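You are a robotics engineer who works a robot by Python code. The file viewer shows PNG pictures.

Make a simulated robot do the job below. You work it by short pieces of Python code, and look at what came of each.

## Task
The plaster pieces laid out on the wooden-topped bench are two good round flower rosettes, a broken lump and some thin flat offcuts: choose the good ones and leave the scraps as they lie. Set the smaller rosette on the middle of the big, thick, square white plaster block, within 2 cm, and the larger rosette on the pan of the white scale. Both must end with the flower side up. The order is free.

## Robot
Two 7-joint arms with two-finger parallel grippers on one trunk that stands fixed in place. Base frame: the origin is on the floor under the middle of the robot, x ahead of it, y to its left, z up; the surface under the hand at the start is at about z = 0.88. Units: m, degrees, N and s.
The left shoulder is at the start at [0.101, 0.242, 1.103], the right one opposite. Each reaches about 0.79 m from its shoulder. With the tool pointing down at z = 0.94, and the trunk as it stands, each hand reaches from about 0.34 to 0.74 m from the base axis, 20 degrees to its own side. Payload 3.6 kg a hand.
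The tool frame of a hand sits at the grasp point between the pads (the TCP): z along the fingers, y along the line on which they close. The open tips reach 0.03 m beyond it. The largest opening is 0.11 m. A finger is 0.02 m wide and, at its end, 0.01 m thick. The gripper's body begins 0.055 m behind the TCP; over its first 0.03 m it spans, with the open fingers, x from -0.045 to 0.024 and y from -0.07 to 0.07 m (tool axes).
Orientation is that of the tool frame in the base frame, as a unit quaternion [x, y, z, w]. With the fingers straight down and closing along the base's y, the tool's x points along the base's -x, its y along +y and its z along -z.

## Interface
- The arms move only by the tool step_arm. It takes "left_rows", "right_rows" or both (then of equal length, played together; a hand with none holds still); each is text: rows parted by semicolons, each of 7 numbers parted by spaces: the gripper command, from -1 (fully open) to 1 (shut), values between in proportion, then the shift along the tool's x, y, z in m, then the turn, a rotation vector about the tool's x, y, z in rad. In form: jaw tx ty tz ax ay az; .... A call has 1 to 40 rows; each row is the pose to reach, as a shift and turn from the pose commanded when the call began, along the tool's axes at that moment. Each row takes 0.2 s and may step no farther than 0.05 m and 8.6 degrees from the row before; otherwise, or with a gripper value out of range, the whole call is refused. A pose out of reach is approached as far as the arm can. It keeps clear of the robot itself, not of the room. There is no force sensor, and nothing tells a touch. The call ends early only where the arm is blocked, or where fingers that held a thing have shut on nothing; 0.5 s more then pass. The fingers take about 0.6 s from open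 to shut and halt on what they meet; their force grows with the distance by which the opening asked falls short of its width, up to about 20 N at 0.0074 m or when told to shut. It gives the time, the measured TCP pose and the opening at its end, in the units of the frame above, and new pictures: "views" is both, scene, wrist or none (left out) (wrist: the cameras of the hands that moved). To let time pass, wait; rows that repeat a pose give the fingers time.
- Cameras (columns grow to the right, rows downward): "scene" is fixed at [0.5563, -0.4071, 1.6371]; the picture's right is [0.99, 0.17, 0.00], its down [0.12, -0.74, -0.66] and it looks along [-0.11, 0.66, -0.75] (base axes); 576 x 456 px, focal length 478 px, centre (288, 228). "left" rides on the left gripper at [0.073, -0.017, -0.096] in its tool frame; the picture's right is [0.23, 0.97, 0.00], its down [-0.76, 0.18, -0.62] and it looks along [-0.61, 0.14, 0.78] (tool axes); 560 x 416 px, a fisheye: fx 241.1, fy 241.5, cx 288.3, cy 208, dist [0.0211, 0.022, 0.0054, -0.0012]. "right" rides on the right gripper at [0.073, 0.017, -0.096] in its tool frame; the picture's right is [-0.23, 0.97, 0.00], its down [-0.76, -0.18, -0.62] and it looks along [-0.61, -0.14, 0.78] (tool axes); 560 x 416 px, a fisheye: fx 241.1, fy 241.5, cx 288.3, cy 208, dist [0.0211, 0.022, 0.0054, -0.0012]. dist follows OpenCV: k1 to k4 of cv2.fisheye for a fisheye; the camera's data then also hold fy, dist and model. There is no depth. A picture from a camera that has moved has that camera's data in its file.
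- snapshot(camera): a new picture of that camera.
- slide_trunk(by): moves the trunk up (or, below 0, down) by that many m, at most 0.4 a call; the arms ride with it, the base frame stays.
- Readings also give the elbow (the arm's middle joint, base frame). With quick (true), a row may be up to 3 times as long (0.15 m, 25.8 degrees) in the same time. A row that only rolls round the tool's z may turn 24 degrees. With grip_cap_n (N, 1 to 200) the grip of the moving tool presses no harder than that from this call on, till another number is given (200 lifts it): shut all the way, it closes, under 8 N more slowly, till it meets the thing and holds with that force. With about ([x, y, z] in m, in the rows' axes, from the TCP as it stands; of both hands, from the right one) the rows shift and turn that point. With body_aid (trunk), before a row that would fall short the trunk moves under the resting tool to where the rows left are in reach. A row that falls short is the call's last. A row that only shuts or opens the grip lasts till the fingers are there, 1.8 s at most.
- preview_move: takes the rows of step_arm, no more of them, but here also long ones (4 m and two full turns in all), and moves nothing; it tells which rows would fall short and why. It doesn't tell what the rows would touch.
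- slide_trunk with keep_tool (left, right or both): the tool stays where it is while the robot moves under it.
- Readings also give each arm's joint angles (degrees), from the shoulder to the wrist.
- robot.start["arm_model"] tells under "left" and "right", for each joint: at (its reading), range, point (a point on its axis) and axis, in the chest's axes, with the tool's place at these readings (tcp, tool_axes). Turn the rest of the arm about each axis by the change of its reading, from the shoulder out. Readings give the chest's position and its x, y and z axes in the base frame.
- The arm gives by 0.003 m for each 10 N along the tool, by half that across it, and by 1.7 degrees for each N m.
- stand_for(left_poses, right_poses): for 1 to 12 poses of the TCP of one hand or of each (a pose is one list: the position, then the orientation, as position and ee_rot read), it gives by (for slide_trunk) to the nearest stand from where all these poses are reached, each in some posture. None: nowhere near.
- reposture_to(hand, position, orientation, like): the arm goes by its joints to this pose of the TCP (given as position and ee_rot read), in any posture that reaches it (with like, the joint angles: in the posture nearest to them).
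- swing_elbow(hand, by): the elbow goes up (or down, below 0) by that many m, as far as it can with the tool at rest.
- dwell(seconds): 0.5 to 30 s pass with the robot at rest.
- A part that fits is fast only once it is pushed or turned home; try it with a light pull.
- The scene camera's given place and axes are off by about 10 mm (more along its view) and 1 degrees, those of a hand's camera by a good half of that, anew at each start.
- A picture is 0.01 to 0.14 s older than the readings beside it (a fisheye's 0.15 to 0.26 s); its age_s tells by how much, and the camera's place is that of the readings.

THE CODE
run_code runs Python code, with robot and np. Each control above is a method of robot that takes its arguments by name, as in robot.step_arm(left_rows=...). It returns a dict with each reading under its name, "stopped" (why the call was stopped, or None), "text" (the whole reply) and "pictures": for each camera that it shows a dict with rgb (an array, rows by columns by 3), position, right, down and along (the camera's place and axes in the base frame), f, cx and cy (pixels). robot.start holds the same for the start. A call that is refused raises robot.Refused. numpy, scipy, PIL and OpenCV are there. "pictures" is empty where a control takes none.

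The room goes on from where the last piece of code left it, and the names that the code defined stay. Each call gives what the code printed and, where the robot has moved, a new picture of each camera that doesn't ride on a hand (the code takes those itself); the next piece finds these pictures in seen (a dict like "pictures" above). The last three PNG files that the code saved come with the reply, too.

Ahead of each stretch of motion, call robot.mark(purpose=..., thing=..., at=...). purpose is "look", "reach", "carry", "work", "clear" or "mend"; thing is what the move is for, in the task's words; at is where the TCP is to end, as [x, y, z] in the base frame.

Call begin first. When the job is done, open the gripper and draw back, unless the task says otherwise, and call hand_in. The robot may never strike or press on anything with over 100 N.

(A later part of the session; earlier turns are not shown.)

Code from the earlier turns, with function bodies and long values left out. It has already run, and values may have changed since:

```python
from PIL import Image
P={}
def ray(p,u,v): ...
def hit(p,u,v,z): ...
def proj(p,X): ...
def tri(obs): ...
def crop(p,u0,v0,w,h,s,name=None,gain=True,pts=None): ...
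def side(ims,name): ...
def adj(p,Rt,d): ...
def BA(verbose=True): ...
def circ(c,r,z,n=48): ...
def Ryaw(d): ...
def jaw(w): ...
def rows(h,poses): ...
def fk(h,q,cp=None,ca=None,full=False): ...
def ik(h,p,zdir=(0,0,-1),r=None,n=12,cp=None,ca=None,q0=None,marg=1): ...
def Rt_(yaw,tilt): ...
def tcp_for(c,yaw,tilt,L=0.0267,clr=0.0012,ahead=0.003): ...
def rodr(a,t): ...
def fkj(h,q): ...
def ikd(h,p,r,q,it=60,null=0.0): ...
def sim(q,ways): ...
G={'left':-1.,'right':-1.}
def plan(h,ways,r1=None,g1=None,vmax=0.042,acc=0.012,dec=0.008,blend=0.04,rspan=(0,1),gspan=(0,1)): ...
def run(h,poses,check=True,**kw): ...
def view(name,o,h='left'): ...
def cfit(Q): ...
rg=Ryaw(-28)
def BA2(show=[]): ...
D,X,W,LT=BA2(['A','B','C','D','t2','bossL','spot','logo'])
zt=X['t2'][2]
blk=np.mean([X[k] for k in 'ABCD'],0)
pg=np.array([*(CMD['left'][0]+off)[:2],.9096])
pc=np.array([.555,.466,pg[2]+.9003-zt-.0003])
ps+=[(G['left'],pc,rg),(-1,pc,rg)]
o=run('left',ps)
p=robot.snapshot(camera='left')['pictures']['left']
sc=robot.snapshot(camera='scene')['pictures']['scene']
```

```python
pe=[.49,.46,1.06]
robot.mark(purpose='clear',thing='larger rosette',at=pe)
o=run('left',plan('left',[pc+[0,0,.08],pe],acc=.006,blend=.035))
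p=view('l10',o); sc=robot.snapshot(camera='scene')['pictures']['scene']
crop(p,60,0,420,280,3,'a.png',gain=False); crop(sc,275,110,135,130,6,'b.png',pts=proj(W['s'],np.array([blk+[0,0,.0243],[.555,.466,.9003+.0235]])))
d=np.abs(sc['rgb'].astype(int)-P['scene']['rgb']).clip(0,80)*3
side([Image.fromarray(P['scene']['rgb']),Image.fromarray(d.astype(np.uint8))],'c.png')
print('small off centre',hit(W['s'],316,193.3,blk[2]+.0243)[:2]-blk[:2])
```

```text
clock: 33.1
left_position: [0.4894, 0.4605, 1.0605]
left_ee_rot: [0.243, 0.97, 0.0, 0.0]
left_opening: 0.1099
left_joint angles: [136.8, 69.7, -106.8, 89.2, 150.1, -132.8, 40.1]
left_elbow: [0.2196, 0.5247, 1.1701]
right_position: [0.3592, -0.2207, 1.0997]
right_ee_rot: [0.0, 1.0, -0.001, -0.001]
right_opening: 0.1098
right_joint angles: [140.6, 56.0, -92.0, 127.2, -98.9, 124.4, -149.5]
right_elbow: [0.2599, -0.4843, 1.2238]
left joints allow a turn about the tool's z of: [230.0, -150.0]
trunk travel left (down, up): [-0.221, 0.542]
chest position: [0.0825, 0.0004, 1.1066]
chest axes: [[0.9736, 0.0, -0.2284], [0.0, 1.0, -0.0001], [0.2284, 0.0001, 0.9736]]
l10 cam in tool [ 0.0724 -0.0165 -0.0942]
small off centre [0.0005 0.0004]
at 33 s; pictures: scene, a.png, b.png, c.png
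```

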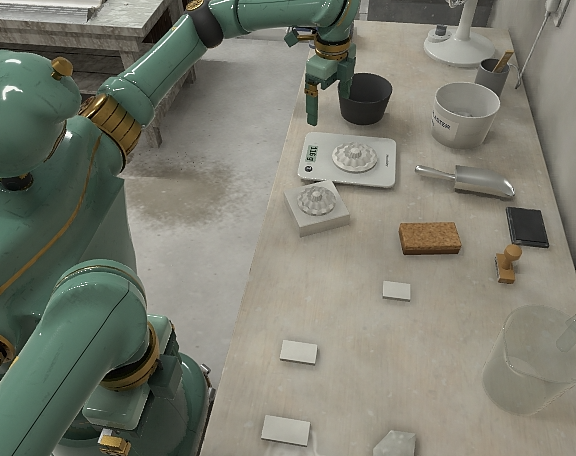

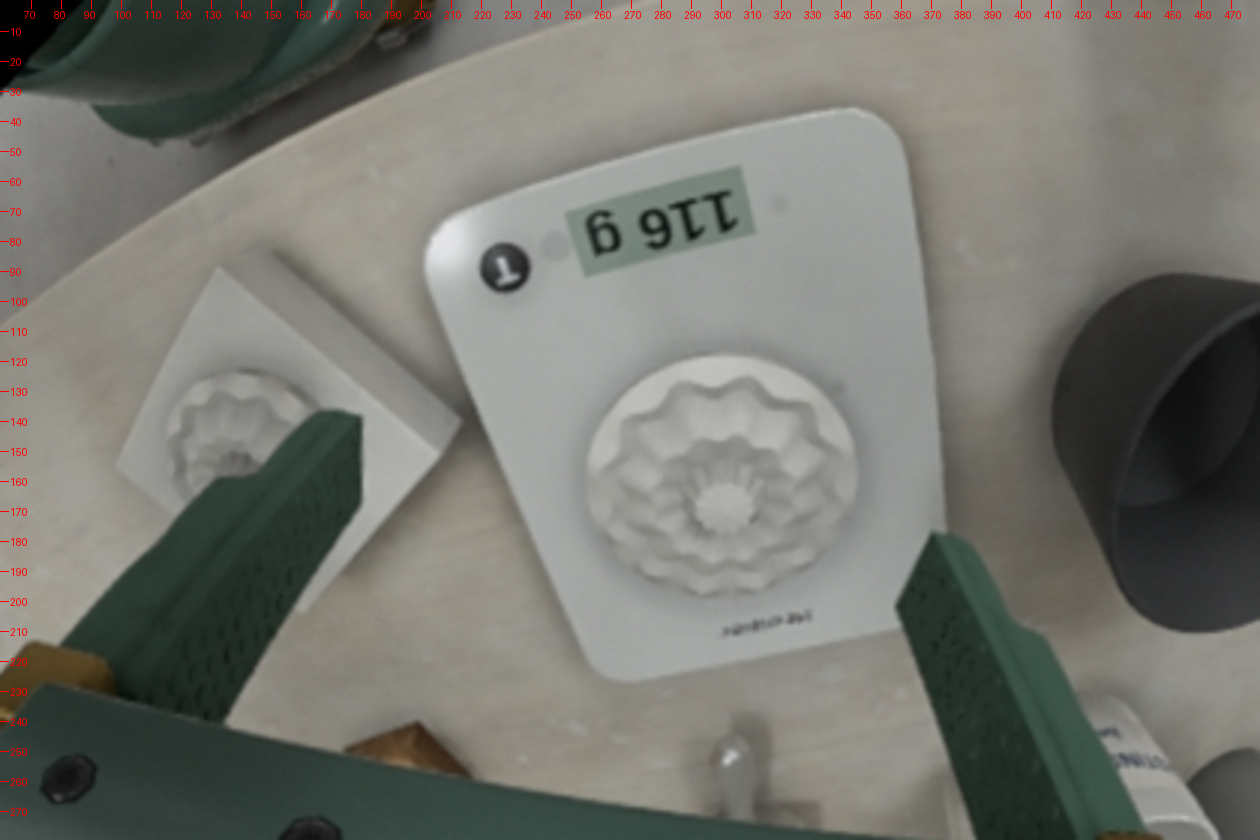

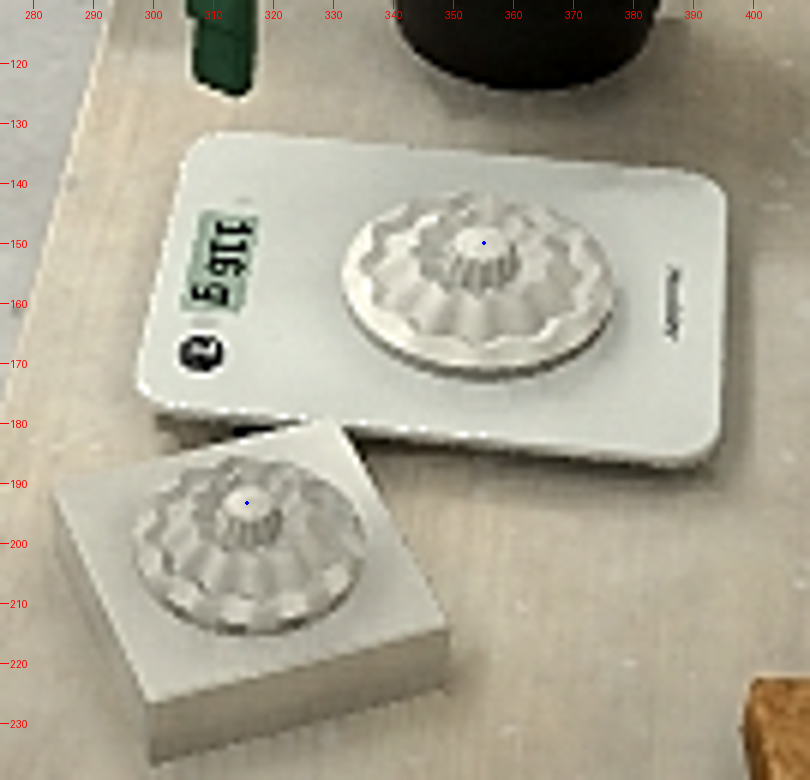

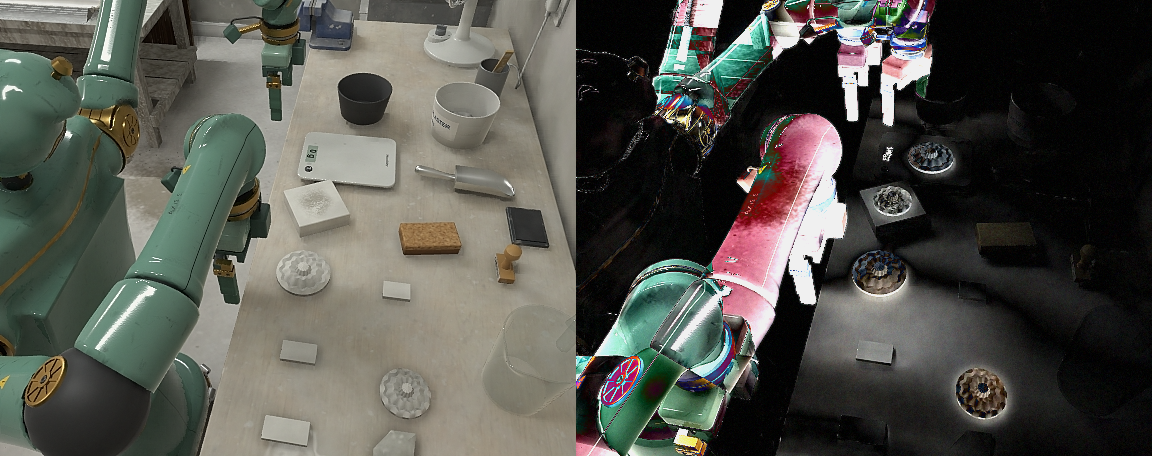

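Request:
hand_in()

```text
Handed in.
```

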